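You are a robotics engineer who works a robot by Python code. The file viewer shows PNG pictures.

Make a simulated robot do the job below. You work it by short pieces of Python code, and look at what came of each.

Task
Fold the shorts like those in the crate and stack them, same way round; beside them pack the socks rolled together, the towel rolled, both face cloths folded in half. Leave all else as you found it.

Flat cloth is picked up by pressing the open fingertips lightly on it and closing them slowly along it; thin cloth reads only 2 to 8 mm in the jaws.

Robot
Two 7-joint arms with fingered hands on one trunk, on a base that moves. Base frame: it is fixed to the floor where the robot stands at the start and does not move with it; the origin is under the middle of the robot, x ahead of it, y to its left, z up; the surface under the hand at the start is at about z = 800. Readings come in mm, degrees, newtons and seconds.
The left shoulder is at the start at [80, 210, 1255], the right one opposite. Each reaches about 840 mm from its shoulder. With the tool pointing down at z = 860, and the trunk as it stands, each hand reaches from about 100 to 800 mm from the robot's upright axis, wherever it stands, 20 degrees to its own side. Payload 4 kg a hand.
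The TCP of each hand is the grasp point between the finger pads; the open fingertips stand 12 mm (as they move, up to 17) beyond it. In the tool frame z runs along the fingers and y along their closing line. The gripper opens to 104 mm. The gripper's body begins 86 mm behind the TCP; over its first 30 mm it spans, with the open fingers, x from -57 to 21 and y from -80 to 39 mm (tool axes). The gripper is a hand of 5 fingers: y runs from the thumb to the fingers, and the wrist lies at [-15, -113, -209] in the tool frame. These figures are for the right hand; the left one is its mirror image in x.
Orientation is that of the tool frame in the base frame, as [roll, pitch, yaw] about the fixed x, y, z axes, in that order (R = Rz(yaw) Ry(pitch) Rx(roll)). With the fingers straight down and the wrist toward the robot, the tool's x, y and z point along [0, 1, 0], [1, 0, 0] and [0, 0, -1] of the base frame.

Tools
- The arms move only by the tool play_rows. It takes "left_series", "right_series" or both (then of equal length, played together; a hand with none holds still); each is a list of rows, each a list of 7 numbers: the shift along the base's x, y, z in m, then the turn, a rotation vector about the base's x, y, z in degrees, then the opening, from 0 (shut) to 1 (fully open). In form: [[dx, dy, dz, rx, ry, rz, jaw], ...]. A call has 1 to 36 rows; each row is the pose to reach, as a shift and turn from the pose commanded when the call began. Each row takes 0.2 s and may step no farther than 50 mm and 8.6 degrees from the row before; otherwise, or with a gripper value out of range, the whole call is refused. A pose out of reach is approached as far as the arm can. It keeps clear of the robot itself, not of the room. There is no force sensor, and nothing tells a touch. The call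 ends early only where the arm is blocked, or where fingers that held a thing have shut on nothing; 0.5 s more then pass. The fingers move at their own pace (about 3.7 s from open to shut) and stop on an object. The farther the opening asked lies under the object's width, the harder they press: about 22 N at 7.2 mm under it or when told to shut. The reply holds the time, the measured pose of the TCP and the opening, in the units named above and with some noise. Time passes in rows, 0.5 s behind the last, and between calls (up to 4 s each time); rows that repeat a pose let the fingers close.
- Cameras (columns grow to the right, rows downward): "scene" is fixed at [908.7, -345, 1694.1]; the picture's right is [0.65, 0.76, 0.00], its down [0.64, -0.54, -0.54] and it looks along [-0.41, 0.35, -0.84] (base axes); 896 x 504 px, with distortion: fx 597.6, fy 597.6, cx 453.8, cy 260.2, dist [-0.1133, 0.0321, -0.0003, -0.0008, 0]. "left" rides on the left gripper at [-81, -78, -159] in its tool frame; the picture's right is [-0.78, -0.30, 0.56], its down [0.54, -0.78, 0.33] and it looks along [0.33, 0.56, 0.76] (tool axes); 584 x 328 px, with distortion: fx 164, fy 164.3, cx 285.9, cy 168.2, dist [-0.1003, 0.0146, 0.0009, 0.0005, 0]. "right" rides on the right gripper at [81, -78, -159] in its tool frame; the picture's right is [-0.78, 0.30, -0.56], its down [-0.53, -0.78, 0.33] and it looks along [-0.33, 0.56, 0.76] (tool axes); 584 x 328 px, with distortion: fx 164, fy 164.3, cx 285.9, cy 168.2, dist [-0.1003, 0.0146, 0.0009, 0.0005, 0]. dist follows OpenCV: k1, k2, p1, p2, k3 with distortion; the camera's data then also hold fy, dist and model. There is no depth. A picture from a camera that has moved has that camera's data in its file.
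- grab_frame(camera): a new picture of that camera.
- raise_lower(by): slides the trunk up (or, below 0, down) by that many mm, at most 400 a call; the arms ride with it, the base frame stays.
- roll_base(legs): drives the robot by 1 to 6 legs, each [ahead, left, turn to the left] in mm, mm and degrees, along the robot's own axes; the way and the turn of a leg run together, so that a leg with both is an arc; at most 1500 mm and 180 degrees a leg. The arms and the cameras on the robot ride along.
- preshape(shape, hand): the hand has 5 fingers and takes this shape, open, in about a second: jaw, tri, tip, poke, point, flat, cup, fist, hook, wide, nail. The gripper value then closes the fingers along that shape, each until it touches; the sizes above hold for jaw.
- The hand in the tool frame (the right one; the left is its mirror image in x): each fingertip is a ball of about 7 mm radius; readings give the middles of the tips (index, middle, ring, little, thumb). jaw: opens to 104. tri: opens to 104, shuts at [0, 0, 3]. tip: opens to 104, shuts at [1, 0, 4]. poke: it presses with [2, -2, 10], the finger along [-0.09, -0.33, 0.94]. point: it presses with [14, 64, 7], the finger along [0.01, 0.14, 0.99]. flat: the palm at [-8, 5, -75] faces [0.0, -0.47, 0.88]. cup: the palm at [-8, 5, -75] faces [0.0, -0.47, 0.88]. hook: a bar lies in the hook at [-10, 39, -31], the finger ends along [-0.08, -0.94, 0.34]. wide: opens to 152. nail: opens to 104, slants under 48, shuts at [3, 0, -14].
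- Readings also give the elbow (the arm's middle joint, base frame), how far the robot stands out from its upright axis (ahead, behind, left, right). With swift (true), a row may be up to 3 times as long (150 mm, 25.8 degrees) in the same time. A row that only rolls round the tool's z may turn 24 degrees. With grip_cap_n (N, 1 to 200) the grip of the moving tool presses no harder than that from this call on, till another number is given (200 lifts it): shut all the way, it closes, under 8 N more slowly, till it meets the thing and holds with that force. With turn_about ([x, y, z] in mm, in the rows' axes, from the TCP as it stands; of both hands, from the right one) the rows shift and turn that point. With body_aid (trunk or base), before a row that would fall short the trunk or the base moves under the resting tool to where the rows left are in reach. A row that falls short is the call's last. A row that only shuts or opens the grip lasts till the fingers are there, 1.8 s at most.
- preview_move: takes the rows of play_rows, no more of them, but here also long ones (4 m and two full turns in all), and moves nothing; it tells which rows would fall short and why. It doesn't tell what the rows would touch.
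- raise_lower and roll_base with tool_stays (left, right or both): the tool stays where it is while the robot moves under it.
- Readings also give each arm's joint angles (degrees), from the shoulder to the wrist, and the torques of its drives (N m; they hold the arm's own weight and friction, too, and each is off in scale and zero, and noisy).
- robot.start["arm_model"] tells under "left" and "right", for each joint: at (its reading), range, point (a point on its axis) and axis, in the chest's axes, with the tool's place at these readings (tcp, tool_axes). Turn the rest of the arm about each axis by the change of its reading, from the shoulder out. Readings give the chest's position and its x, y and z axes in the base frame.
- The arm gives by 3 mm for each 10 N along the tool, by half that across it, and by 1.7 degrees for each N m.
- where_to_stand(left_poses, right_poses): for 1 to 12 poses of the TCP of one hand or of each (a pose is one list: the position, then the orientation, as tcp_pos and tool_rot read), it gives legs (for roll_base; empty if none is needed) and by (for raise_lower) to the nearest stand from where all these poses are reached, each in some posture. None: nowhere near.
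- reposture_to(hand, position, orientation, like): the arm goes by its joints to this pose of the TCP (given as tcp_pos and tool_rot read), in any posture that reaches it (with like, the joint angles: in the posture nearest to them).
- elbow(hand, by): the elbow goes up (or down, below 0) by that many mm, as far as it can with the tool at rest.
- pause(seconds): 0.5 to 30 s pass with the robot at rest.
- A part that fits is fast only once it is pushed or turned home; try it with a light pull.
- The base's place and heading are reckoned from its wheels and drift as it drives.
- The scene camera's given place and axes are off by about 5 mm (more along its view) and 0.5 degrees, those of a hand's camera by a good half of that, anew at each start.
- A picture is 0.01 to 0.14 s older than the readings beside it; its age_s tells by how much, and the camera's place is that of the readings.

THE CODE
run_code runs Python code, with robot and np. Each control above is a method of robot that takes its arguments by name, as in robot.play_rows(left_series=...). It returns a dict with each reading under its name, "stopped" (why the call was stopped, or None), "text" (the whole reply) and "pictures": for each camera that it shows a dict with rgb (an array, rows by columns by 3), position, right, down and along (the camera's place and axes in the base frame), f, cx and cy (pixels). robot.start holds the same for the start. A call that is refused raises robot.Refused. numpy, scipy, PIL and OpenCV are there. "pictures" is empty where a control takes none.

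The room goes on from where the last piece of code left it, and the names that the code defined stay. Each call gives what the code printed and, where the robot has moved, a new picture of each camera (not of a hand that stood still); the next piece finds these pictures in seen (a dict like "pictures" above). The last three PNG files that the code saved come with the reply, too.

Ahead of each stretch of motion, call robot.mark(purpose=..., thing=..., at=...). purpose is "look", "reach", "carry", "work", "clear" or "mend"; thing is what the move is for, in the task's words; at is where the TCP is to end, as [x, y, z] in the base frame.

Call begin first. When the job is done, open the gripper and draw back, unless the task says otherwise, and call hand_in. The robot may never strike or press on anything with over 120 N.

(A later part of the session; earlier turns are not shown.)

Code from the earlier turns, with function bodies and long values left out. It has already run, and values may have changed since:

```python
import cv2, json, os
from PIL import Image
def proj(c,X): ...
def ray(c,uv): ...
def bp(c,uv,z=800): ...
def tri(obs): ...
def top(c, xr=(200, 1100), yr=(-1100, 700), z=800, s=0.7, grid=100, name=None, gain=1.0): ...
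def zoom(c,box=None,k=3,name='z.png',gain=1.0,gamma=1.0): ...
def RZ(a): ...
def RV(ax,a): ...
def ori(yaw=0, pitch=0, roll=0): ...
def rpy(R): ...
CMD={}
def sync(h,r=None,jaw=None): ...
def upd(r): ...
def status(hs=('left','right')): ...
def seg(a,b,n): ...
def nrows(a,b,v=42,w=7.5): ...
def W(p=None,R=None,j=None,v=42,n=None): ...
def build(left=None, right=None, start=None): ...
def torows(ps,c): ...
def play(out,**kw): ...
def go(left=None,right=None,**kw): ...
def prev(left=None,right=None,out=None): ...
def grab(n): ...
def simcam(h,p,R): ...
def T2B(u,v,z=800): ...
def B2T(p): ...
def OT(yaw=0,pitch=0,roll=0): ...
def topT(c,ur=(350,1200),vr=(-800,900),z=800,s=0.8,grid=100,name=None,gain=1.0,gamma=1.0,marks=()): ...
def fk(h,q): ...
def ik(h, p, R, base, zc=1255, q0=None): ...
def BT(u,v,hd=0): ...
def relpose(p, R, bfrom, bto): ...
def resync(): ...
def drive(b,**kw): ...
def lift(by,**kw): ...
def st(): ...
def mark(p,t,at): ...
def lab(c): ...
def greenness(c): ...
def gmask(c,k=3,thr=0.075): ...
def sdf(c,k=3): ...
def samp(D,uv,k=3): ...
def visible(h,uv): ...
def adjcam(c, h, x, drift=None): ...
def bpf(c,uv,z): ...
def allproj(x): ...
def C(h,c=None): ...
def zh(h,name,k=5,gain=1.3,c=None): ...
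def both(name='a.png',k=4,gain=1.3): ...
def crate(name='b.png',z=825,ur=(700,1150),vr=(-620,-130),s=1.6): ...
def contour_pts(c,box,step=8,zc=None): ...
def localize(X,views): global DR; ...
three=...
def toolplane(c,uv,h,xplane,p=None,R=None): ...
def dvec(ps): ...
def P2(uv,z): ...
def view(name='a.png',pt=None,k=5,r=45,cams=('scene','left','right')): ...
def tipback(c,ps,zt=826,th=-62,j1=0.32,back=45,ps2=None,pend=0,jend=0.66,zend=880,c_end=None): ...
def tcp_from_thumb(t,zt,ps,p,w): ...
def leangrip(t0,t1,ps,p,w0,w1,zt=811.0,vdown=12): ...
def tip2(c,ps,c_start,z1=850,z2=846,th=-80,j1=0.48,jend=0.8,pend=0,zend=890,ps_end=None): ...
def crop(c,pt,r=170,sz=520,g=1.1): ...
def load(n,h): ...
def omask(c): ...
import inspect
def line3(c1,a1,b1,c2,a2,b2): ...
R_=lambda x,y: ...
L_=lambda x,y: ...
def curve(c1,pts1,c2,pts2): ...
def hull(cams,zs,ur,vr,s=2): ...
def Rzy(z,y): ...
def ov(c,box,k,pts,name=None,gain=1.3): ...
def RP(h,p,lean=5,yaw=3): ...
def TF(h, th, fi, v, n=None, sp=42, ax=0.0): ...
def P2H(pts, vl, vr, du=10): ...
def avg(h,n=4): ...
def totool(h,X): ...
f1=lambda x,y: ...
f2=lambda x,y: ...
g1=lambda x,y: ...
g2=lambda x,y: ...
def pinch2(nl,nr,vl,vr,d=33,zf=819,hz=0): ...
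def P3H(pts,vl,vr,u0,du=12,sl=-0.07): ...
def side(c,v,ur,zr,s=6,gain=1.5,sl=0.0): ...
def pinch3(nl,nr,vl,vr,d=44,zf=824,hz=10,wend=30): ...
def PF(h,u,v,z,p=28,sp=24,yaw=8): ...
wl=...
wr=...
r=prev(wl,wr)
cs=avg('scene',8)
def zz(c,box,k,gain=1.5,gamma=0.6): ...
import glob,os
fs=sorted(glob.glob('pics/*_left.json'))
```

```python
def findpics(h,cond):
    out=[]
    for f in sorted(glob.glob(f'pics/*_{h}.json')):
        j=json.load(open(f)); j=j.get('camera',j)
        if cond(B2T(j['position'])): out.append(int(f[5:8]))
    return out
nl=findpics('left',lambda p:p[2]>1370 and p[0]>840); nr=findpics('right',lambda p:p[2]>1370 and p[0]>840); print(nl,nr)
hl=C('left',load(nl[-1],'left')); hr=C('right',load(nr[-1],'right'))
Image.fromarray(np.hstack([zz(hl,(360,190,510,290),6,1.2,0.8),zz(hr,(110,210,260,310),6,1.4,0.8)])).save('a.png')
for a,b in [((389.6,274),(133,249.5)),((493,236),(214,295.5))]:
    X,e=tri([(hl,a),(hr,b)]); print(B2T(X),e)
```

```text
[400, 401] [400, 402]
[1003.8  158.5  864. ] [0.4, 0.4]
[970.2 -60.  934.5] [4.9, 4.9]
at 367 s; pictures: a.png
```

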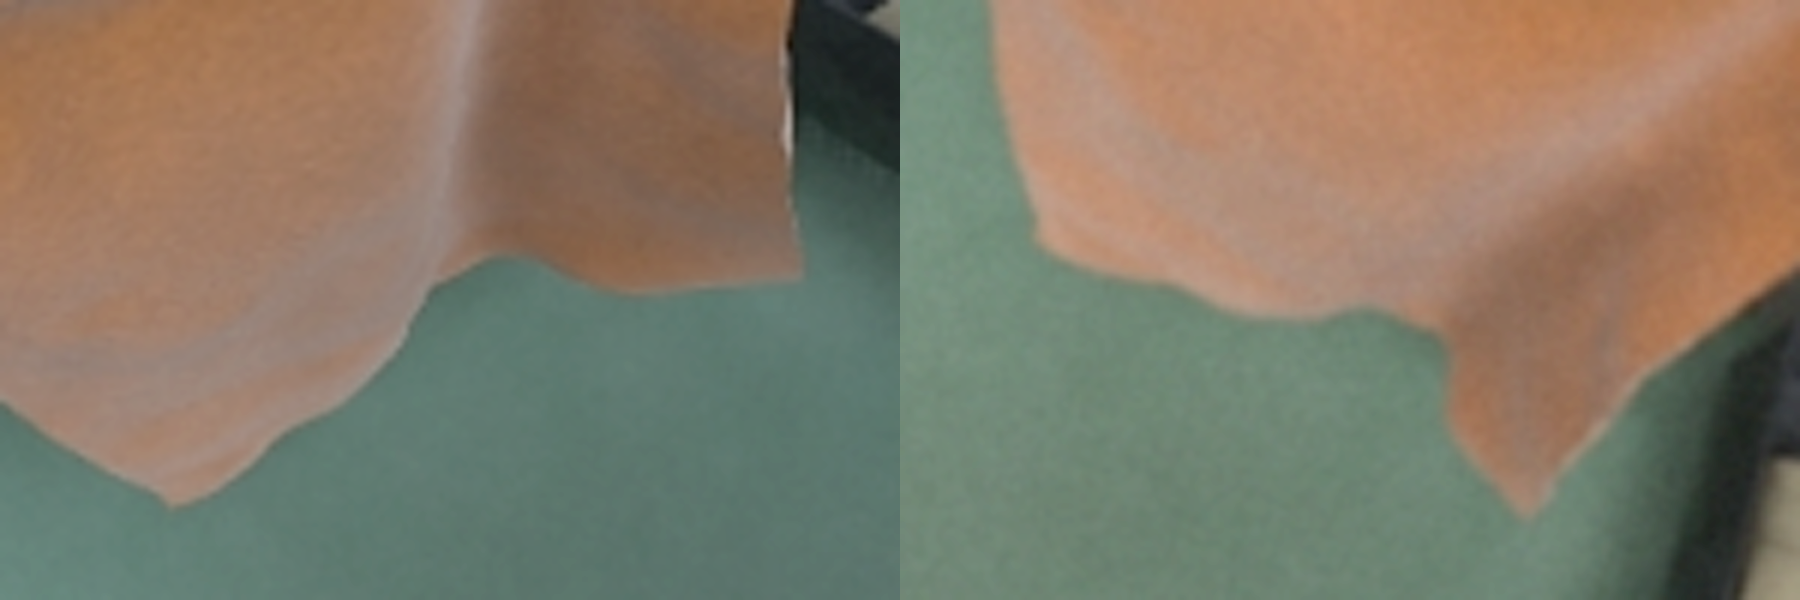

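```python
wl=[PF('left',712,137,771,18,sp=10),PF('left',720,136.5,766,18,sp=5),PF('left',788,131,765,18,sp=13),PF('left',792,131,795,24,sp=14),PF('left',735,134,795,31,sp=22)]
wr=[PF('right',688,-52,772,18,sp=10),PF('right',696,-52.5,767,18,sp=5),PF('right',764,-58,766,18,sp=13),PF('right',768,-58,795,24,sp=14),PF('right',715,-55,795,31,sp=22)]
r=prev(wl,wr)
if 'every row is in reach' in r['text']:
    go(wl,wr); st()
    cs=avg('scene',3); zoom(cs,(400,280,700,504),k=5,name='a.png',gain=1.5,gamma=0.7)
    three((660,980),(-150,240),z=808,s=1.5,name='b.png')
```

```text
17 rows: every row is in reach
left fingertips at the last pose, as now bent (base frame): [[807.0, -10.0, 867.0], [826.0, 8.0, 867.0], [824.0, 31.0, 867.0], [807.0, 61.0, 859.0], [754.0, -21.0, 865.0]]
right fingertips at the last pose, as now bent (base frame): [[769.0, -152.0, 862.0], [778.0, -175.0, 867.0], [767.0, -196.0, 866.0], [741.0, -215.0, 862.0], [726.0, -119.0, 864.0]]
left T [734.9 133.4 795.8] err [-0.1 -0.6  0.8] rerr [ 0.2 -0.2 -0. ] w 96.0 
  q [5.0, -21.1, -14.9, 91.7, 15.5, -3.4, -21.8] tau [0.11, 2.41, -0.9, 9.23, -0.06, 0.93, 0.01] elb [250.7 241.7 994. ] 
  tips [[-12.0, 95.9, -24.5], [10.7, 106.4, -19.5], [31.9, 98.3, -23.8], [55.1, 73.1, -32.5], [-40.9, 55.7, -47.2]] tipz [866.3 867.5 867.1 861.6 864.8]
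right T [714.  -55.1 794.6] err [-1.   0.  -0.4] rerr [0.3 0.1 0. ] w 0.0 
  q [-20.1, -22.4, -7.4, 92.8, -82.0, -22.5, 87.9] tau [0.71, 1.74, -0.51, 6.87, -0.41, 0.03, -0.04] elb [ 254.5 -220.6  997. ] 
  tips [[10.1, 94.1, -20.5], [-11.5, 105.8, -20.4], [-32.5, 96.9, -24.1], [-54.4, 76.5, -37.4], [40.7, 55.3, -47.4]] tipz [860.6 866.4 864.9 865.7 863.9]
t 370.7 base [299.0, -8.3, -8.0] chest [300.2, -5.8, 1266.5] stopped None
at 371 s; pictures: scene, right, left, a.png, b.png
```

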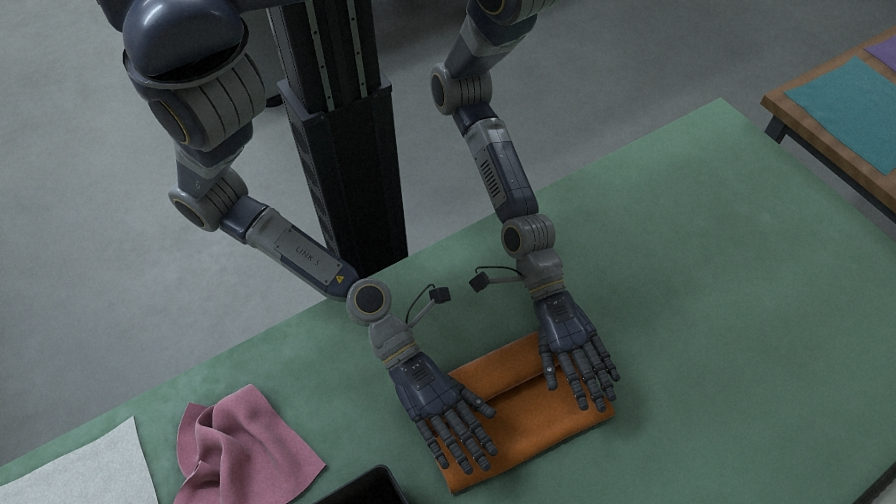

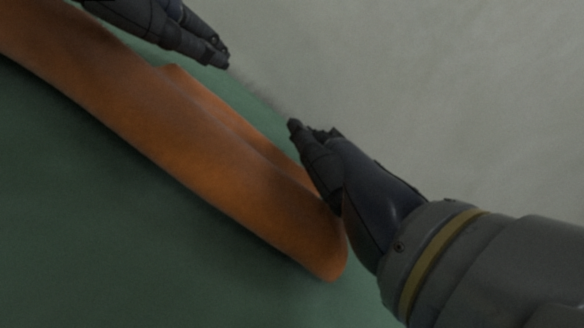

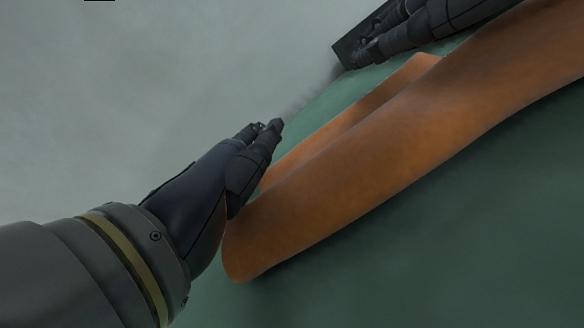

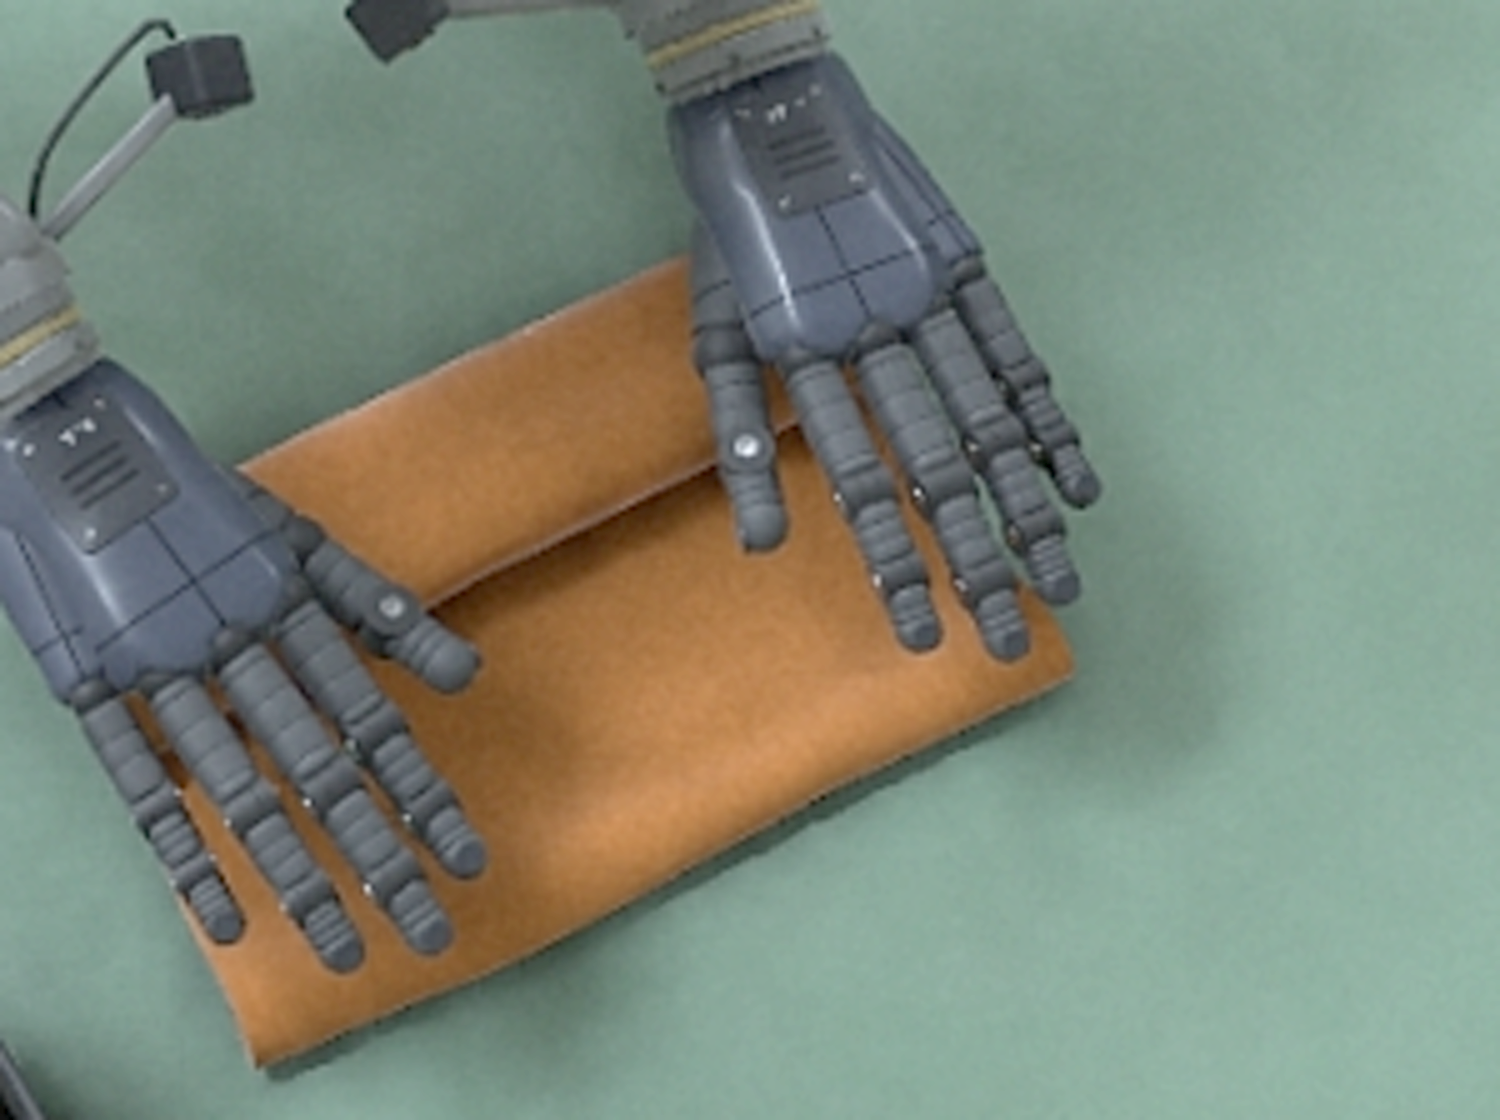

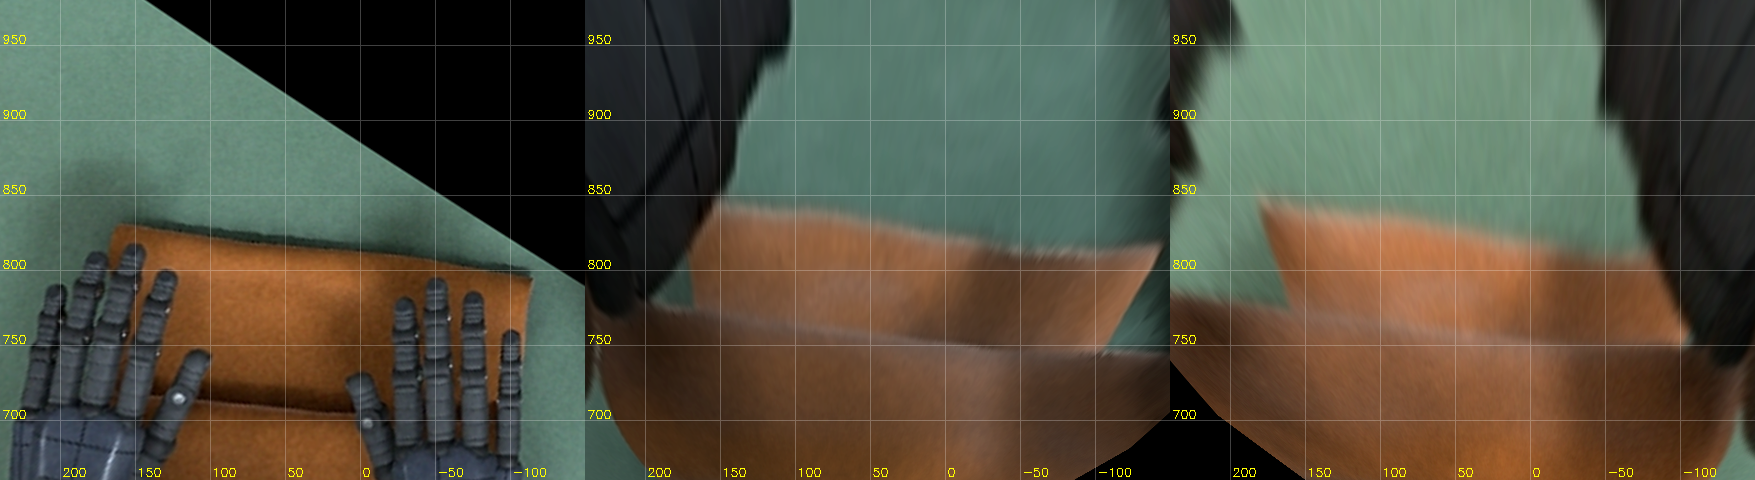

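```python
wl=[PF('left',632,143,792,31,sp=26),PF('left',617,144,774,31,sp=12),PF('left',622,143.5,760,31,sp=7),PF('left',812,128,759,31,sp=17)]
wr=[PF('right',614,-46,792,31,sp=26),PF('right',599,-45,774,31,sp=12),PF('right',604,-45.5,761,31,sp=7),PF('right',792,-60,760,31,sp=17)]
r=prev(wl,wr)
if 'every row is in reach' in r['text']:
    go(wl,wr); st()
    cs=avg('scene',3); zoom(cs,(400,280,700,504),k=5,name='a.png',gain=1.5,gamma=0.7)
    topT(cs,(640,940),(-150,240),z=815,s=2,grid=50,name='b.png',gain=1.4)
```

```text
21 rows: every row is in reach
left fingertips at the last pose, as now bent (base frame): [[882.0, -27.0, 831.0], [901.0, -9.0, 831.0], [900.0, 14.0, 831.0], [883.0, 44.0, 826.0], [830.0, -38.0, 829.0]]
right fingertips at the last pose, as now bent (base frame): [[845.0, -168.0, 827.0], [854.0, -191.0, 832.0], [842.0, -212.0, 831.0], [816.0, -232.0, 831.0], [801.0, -135.0, 829.0]]
left T [812.2 127.2 760.2] err [ 0.1 -0.8  1.2] rerr [ 0.2 -0.1 -0. ] w 96.0 
  q [24.1, -5.3, -34.7, 73.6, 14.9, -1.2, -18.5] tau [-0.45, 4.19, -0.19, 9.09, 0.04, 1.02, 0.02] elb [331.8 240.4 969. ] 
  tips [[-12.0, 95.9, -24.5], [10.7, 106.4, -19.5], [31.9, 98.3, -23.8], [53.8, 73.4, -33.3], [-42.2, 56.2, -48.4]] tipz [830.6 831.8 831.3 826.7 830.5]
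right T [791.9 -60.9 760.2] err [-0.2 -0.9  0.2] rerr [-0.1 -0.2  0. ] w 0.0 
  q [-19.8, -8.1, -1.1, 76.5, -86.5, -15.9, 92.6] tau [0.7, 3.79, -0.37, 6.79, -0.33, -0.13, 0.02] elb [ 320.3 -193.8  972. ] 
  tips [[11.9, 95.4, -24.8], [-11.5, 105.8, -20.4], [-32.8, 97.7, -24.3], [-54.4, 76.5, -37.4], [40.7, 55.3, -47.4]] tipz [830.8 832.5 831.7 831.9 829.3]
t 375.6 base [299.0, -8.3, -8.0] chest [301.0, -6.0, 1266.5] stopped None
at 376 s; pictures: scene, right, left, a.png, b.png
```

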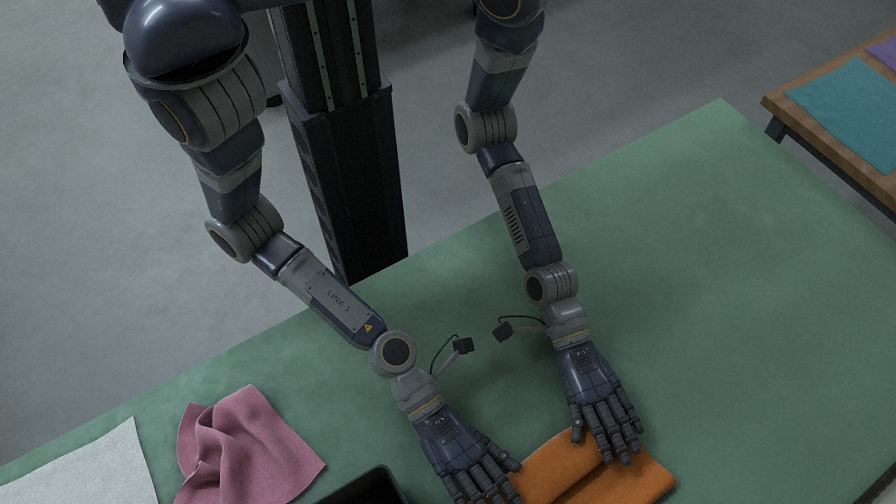

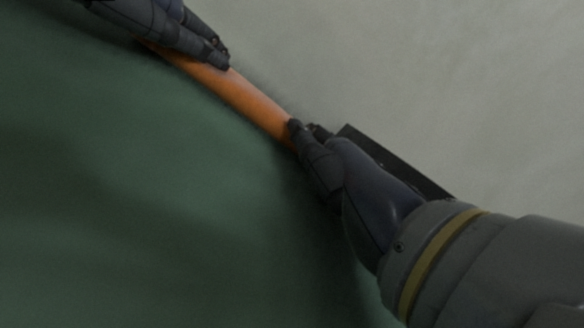

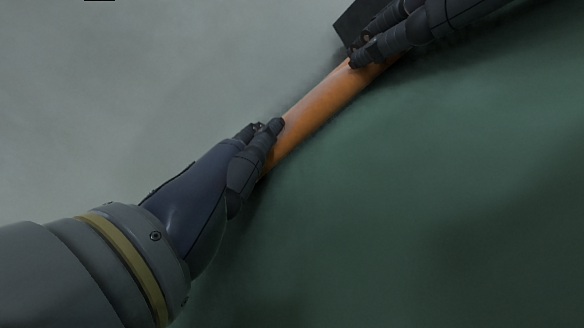

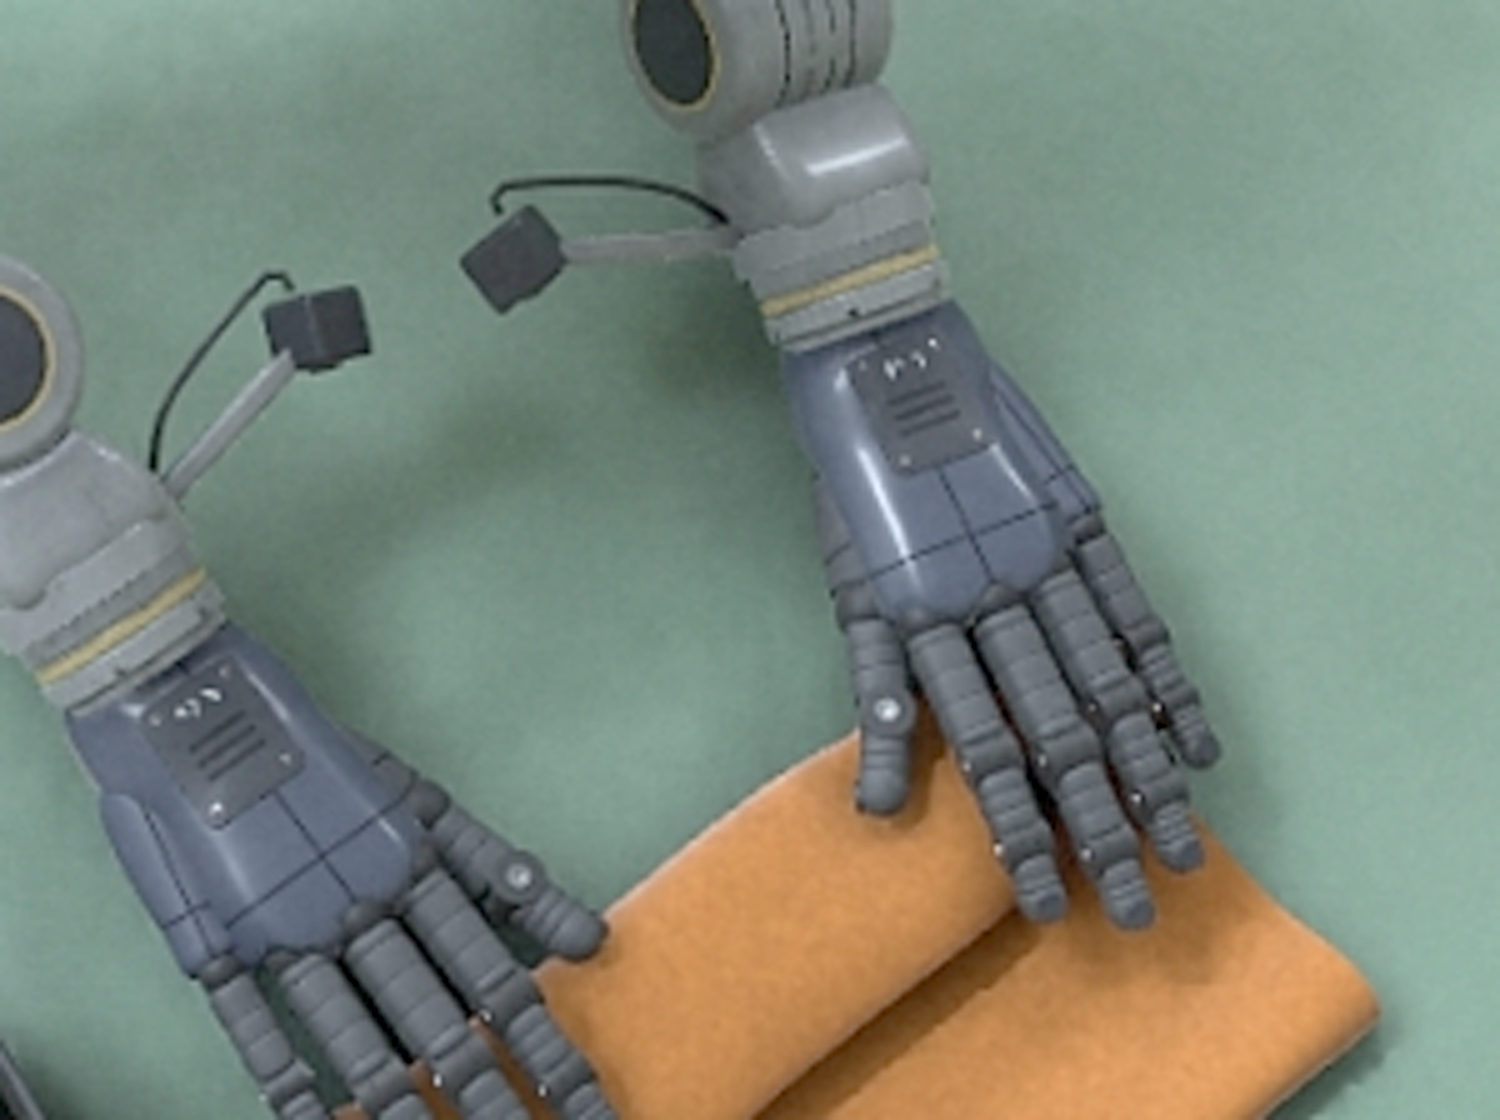

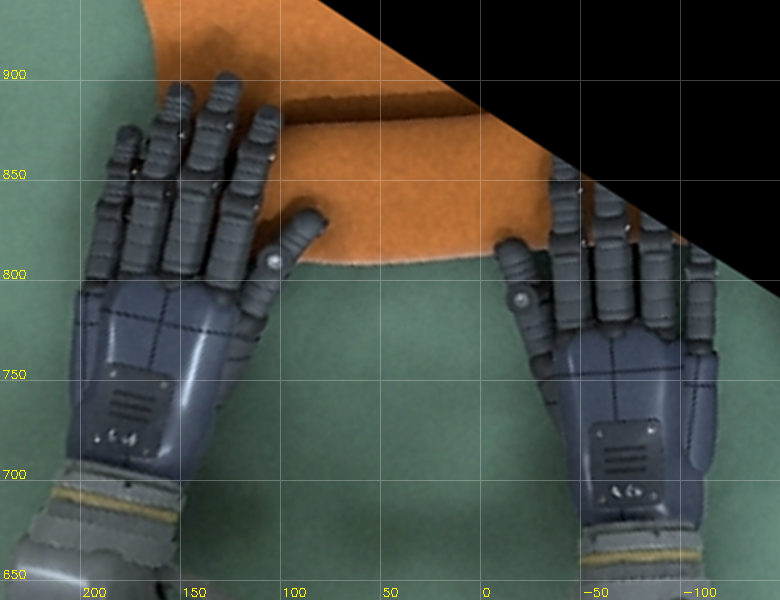

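```python
mark('work','towel (wrap the last of the tail over the roll)',T2B(960,-60,820))
wl=[PF('left',815,130,790,29,sp=14),W(T2B(900,138,900),RP('left',4),v=30)]
wr=[PF('right',795,-60,790,29,sp=14),W(T2B(900,-56,900),RP('right',4),v=30)]
r=prev(wl,wr)
if 'every row is in reach' in r['text']:
    go(wl,wr)
    for h in ('left','right'):
        upd(robot.preshape(shape='jaw',hand=h)); CMD[h][2]=1.0
    st()
    three((760,1060),(-170,240),z=812,s=1.45,name='b.png')
    both('c.png')
```

```text
9 rows: every row is in reach
left fingertips at the last pose, as now bent (base frame): [[1000.0, -22.0, 933.0], [1015.0, -2.0, 926.0], [1011.0, 20.0, 929.0], [991.0, 47.0, 934.0], [954.0, -42.0, 956.0]]
right fingertips at the last pose, as now bent (base frame): [[976.0, -185.0, 933.0], [985.0, -208.0, 927.0], [974.0, -229.0, 928.0], [950.0, -250.0, 938.0], [937.0, -154.0, 954.0]]
left T [900.5 136.9 900.7] err [ 0.3 -1.1  0.7] rerr [-0.2 -0.   0. ] w 96.7 
  q [25.4, 38.7, -57.5, 80.0, 15.3, -63.2, 33.3] tau [-0.26, 13.16, 3.28, 7.45, -0.41, 0.72, -0.01] elb [ 530.5  340.1 1026. ] 
  tips [[-6.4, 54.9, 4.3], [11.8, 60.7, 4.9], [28.8, 59.9, 0.7], [42.6, 54.0, -16.6], [0.1, -60.5, 1.4]] tipz [900.9 899.1 901.8 917.3 895. ]
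right T [899.9 -56.4 899.8] err [-0.2 -0.4 -0.2] rerr [ 0.   0.  -0.1] w 97.7 
  q [-18.0, 27.6, 10.3, 80.1, -4.1, -65.9, 6.1] tau [0.93, 10.69, -0.89, 6.62, 0.02, 0.93, -0.06] elb [ 493.  -130.2  992. ] 
  tips [[5.6, 61.2, 1.8], [-11.2, 61.1, 4.0], [-28.5, 63.2, -0.6], [-44.9, 61.4, -21.7], [7.4, -53.4, 2.7]] tipz [902.7 899.1 902.4 921.9 894. ]
t 379.9 base [299.0, -8.3, -8.0] chest [303.2, -5.9, 1266.5] stopped None
at 382 s; pictures: scene, right, left, b.png, c.png
```

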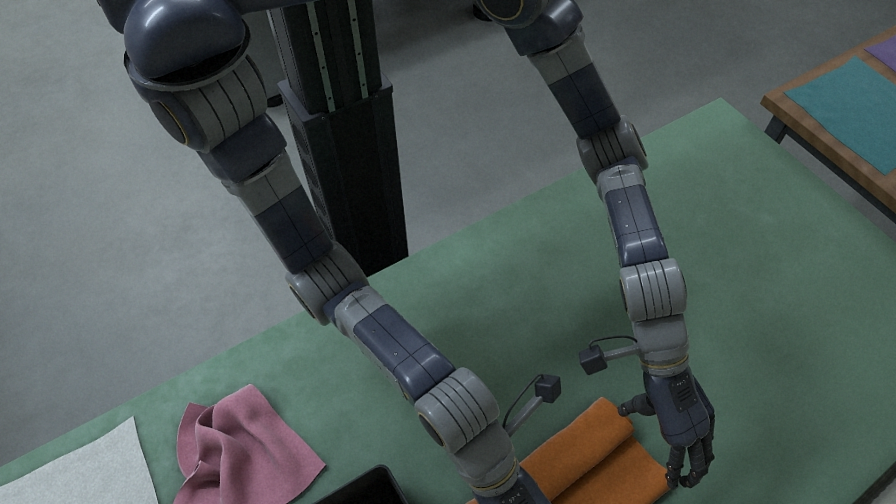

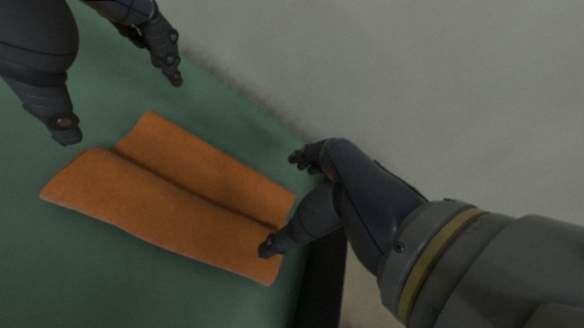

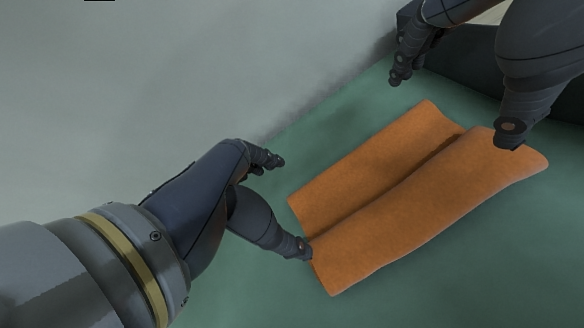

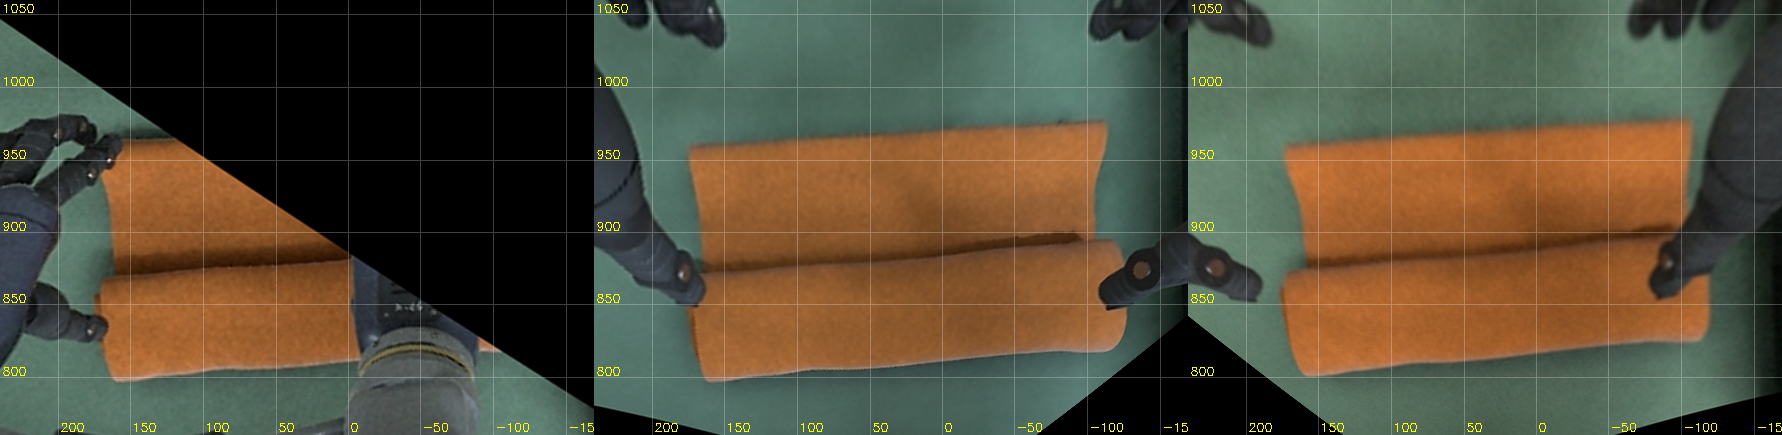

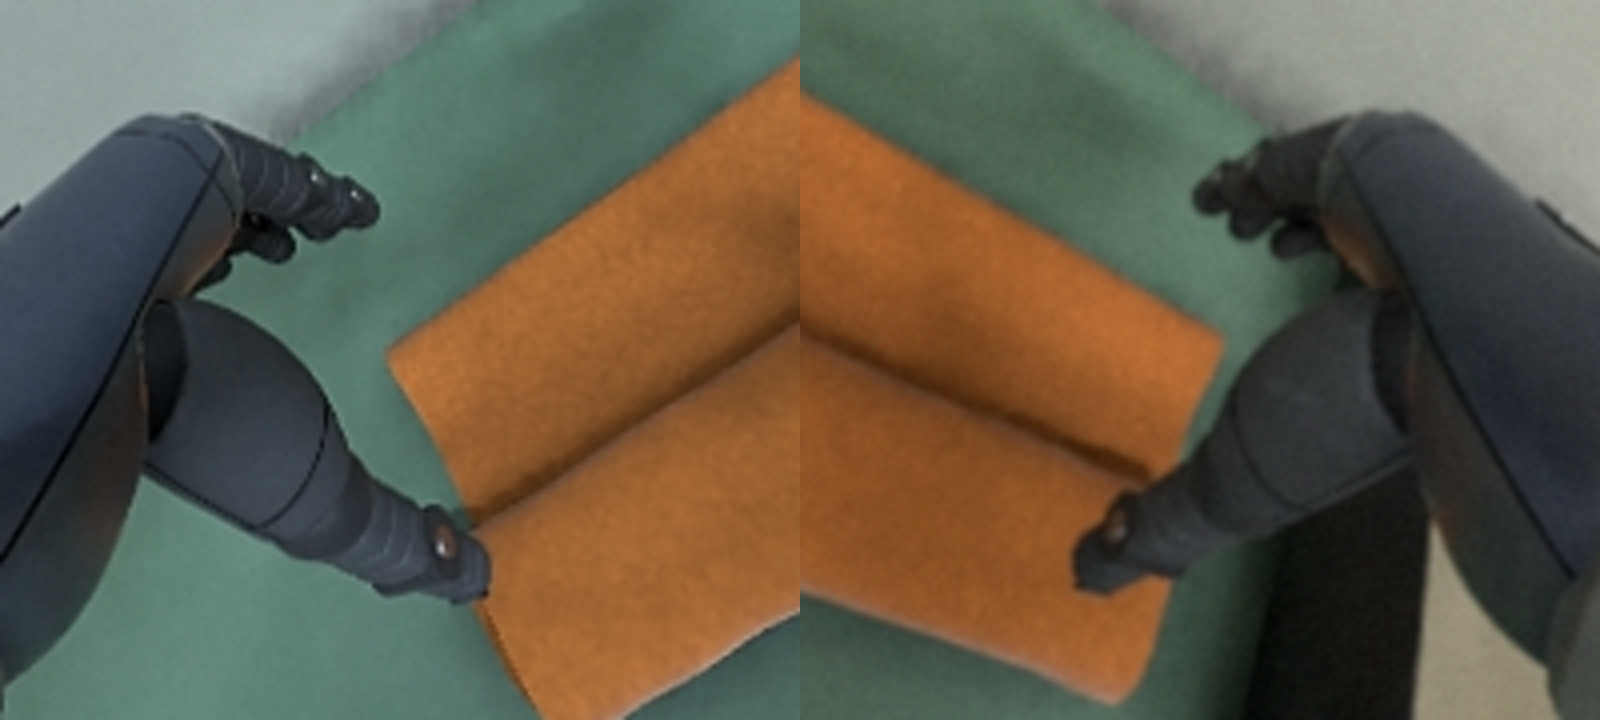

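```python
def pinchfar(el,er,vl,vr):
    out=[]
    for h,e,v in (('left',el,vl),('right',er,vr)):
        out.append([TF(h,(e-34,846),(e+16,838),v,sp=14,n=9),TF(h,(e-30,816.5),(e+12,808.8),v,sp=8),TF(h,(e-29,816),(e-2,809.5),v,n=4),TF(h,(e-28,817),(e-9,815),v,n=2),W(j=0,n=4)])
    return out
wl,wr=pinchfar(963,974,131,-63)
r=prev(wl,wr)
if 'every row is in reach' in r['text']:
    go(wl,wr,grip_cap_n=8); st()
    three((760,1060),(-170,240),z=815,s=1.45,name='b.png')
    both('c.png')
```

```text
23 rows: every row is in reach
left fingertips at the last pose, as now bent (base frame): [[1005.0, -24.0, 811.0], [1014.0, -8.0, 809.0], [1017.0, 8.0, 811.0], [1017.0, 25.0, 828.0], [895.0, 4.0, 825.0]]
right fingertips at the last pose, as now bent (base frame): [[994.0, -200.0, 811.0], [993.0, -217.0, 809.0], [993.0, -234.0, 811.0], [990.0, -251.0, 829.0], [876.0, -195.0, 824.0]]
left T [944.3 130.4 820.3] err [-0.7 -0.8  0.9] rerr [ 0.  -0.2 -0. ] w 6.9 
  q [11.9, 48.7, -54.7, 48.0, 28.5, -52.7, 28.3] tau [0.05, 16.33, 2.72, 6.22, -0.3, 0.44, -0.02] elb [ 586.4  309.9 1060. ] 
  tips [[-4.3, 9.5, 3.3], [11.3, 8.1, 3.1], [26.3, 5.4, 0.8], [41.2, 6.3, -11.8], [-0.7, -8.0, 1.7]] tipz [816.5 815.4 816.6 827.6 819.5]
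right T [955.1 -63.9 819.3] err [-0.8 -0.5 -0.1] rerr [0.1 0.3 0.1] w 7.6 
  q [-12.3, 43.2, 10.8, 44.4, -3.3, -56.1, 2.6] tau [0.79, 14.02, -0.94, 6.28, -0.14, 0.7, -0.01] elb [ 564.2 -126.9 1034. ] 
  tips [[5.7, 10.7, 4.7], [-11.4, 9.2, 2.5], [-27.0, 4.8, -0.3], [-43.0, 7.2, -11.5], [0.7, -7.2, 1.1]] tipz [814.  814.7 816.5 825.8 819.1]
t 389.8 base [299.0, -8.3, -8.0] chest [303.8, -6.1, 1266.3] stopped None
at 390 s; pictures: scene, right, left, b.png, c.png
```

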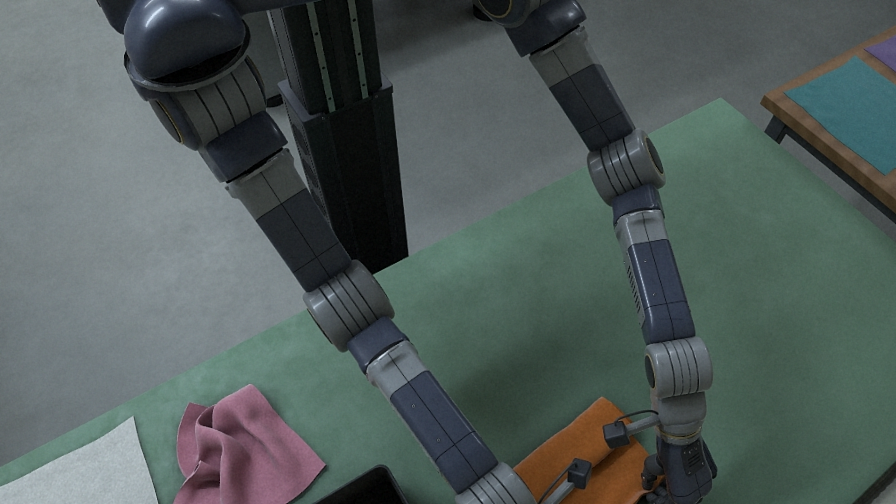

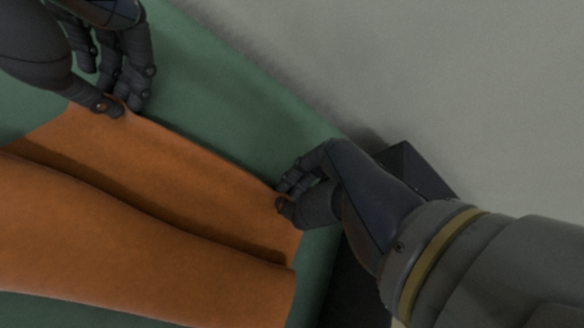

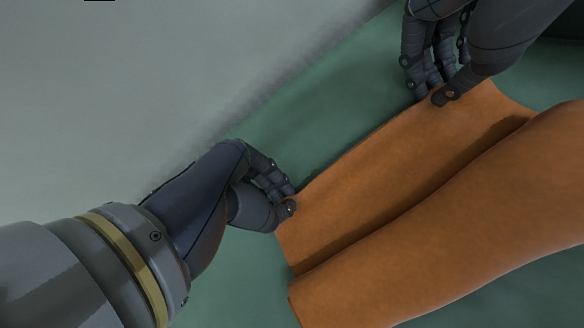

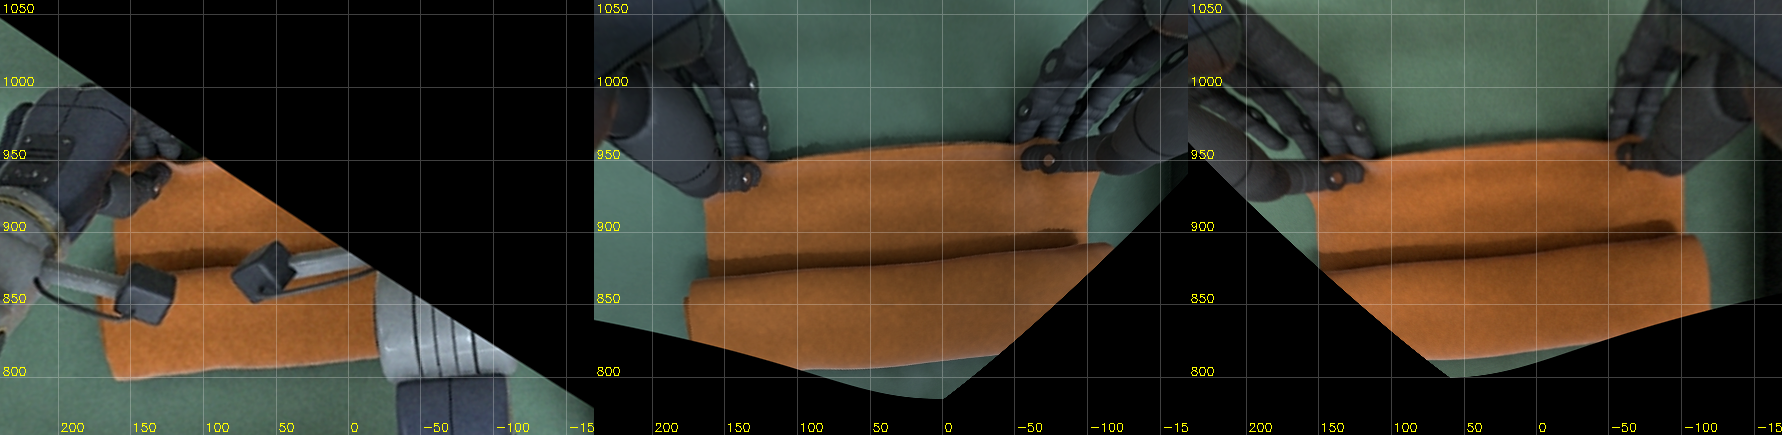

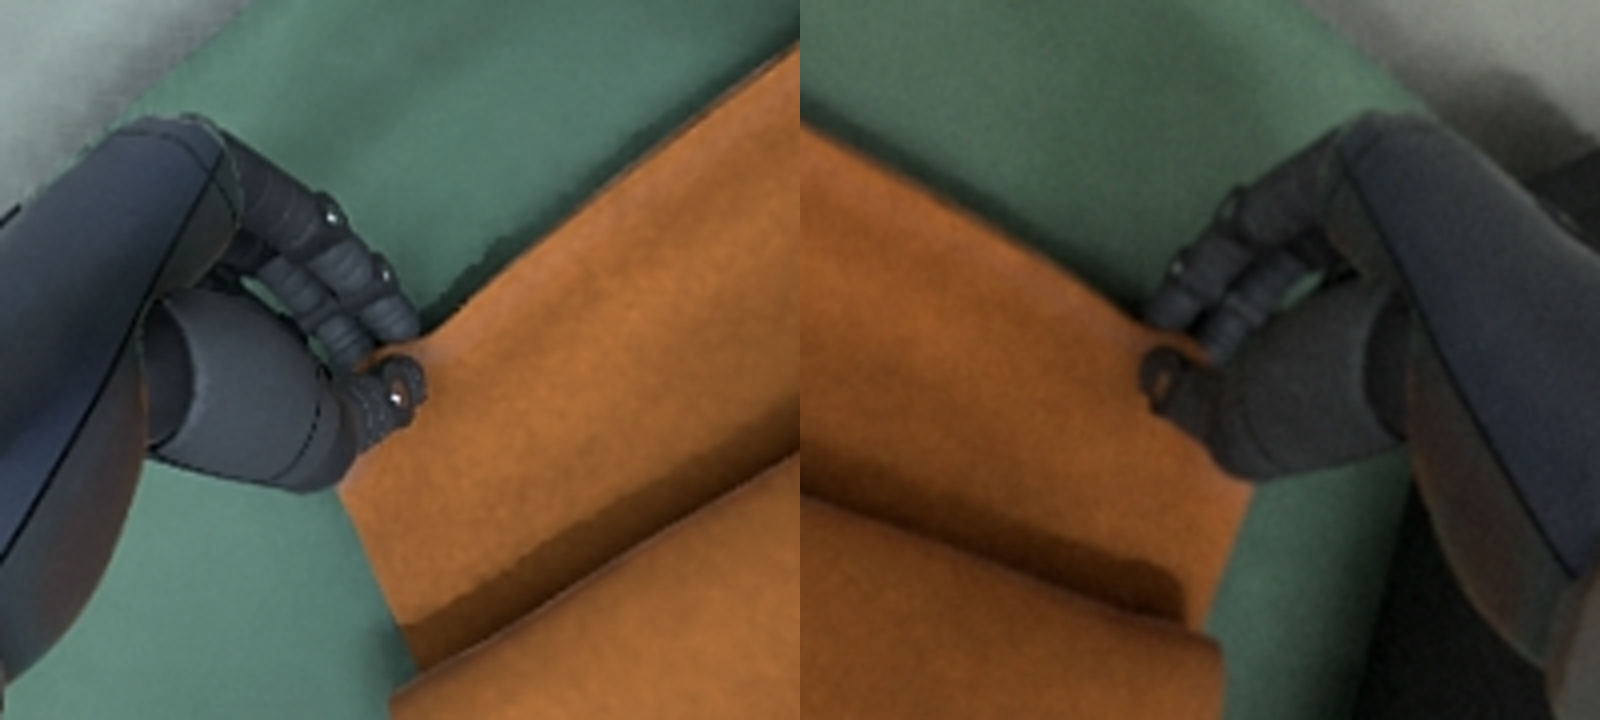

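```python
wl,wr=P3H([(947,848,2,None,13),(922,873,12,None,13),(888,883,22,None,13),(857,875,30,None,13),(834,854,35,None,11)],131.5,-63.5,955,du=-13,sl=0.06)
r=prev(wl,wr)
if 'every row is in reach' in r['text']:
    go(wl,wr); st()
    cs=avg('scene',3); zoom(cs,(460,340,700,504),k=6,name='a.png',gain=1.5,gamma=0.7)
    both('c.png')
    three((740,960),(-170,240),z=835,s=1.45,name='b.png')
```

```text
15 rows: every row is in reach
left fingertips at the last pose, as now bent (base frame): [[838.0, -3.0, 858.0], [840.0, 12.0, 856.0], [840.0, 29.0, 857.0], [838.0, 45.0, 866.0], [825.0, 5.0, 849.0]]
right fingertips at the last pose, as now bent (base frame): [[825.0, -185.0, 857.0], [823.0, -202.0, 857.0], [817.0, -218.0, 856.0], [811.0, -234.0, 866.0], [809.0, -189.0, 849.0]]
left T [820.3 122.9 854.2] err [-0.9 -1.2  0.2] rerr [-0.1  0.3  0. ] w 5.9 
  q [46.3, -12.7, -54.4, 90.8, -21.2, -11.8, 13.9] tau [-0.03, 2.13, -0.78, 9.83, -0.14, 0.91, -0.01] elb [311. 203. 976.] 
  tips [[-6.1, 10.8, 3.9], [11.2, 8.8, 2.9], [26.3, 5.4, 0.8], [41.2, 6.3, -11.8], [-1.3, -6.4, 0.9]] tipz [857.4 856.3 855.5 865.7 849.9]
right T [833.5 -71.6 853.9] err [-0.6 -0.8 -0.1] rerr [ 0.   0.3 -0. ] w 7.3 
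  q [-20.4, -5.6, 5.8, 90.1, -32.5, -15.3, 37.4] tau [1.08, 4.83, 0.16, 7.41, -0.14, 0.9, -0.09] elb [ 331.5 -187.1  970. ] 
  tips [[5.7, 10.7, 4.7], [-11.4, 9.2, 2.5], [-27.0, 4.8, -0.3], [-43.0, 7.2, -11.5], [1.1, -6.2, 0.4]] tipz [856.4 856.6 855.7 865.6 850.1]
t 393.4 base [299.0, -8.3, -8.0] chest [301.8, -6.1, 1266.4] stopped None
at 394 s; pictures: scene, right, left, a.png, c.png, b.png
```

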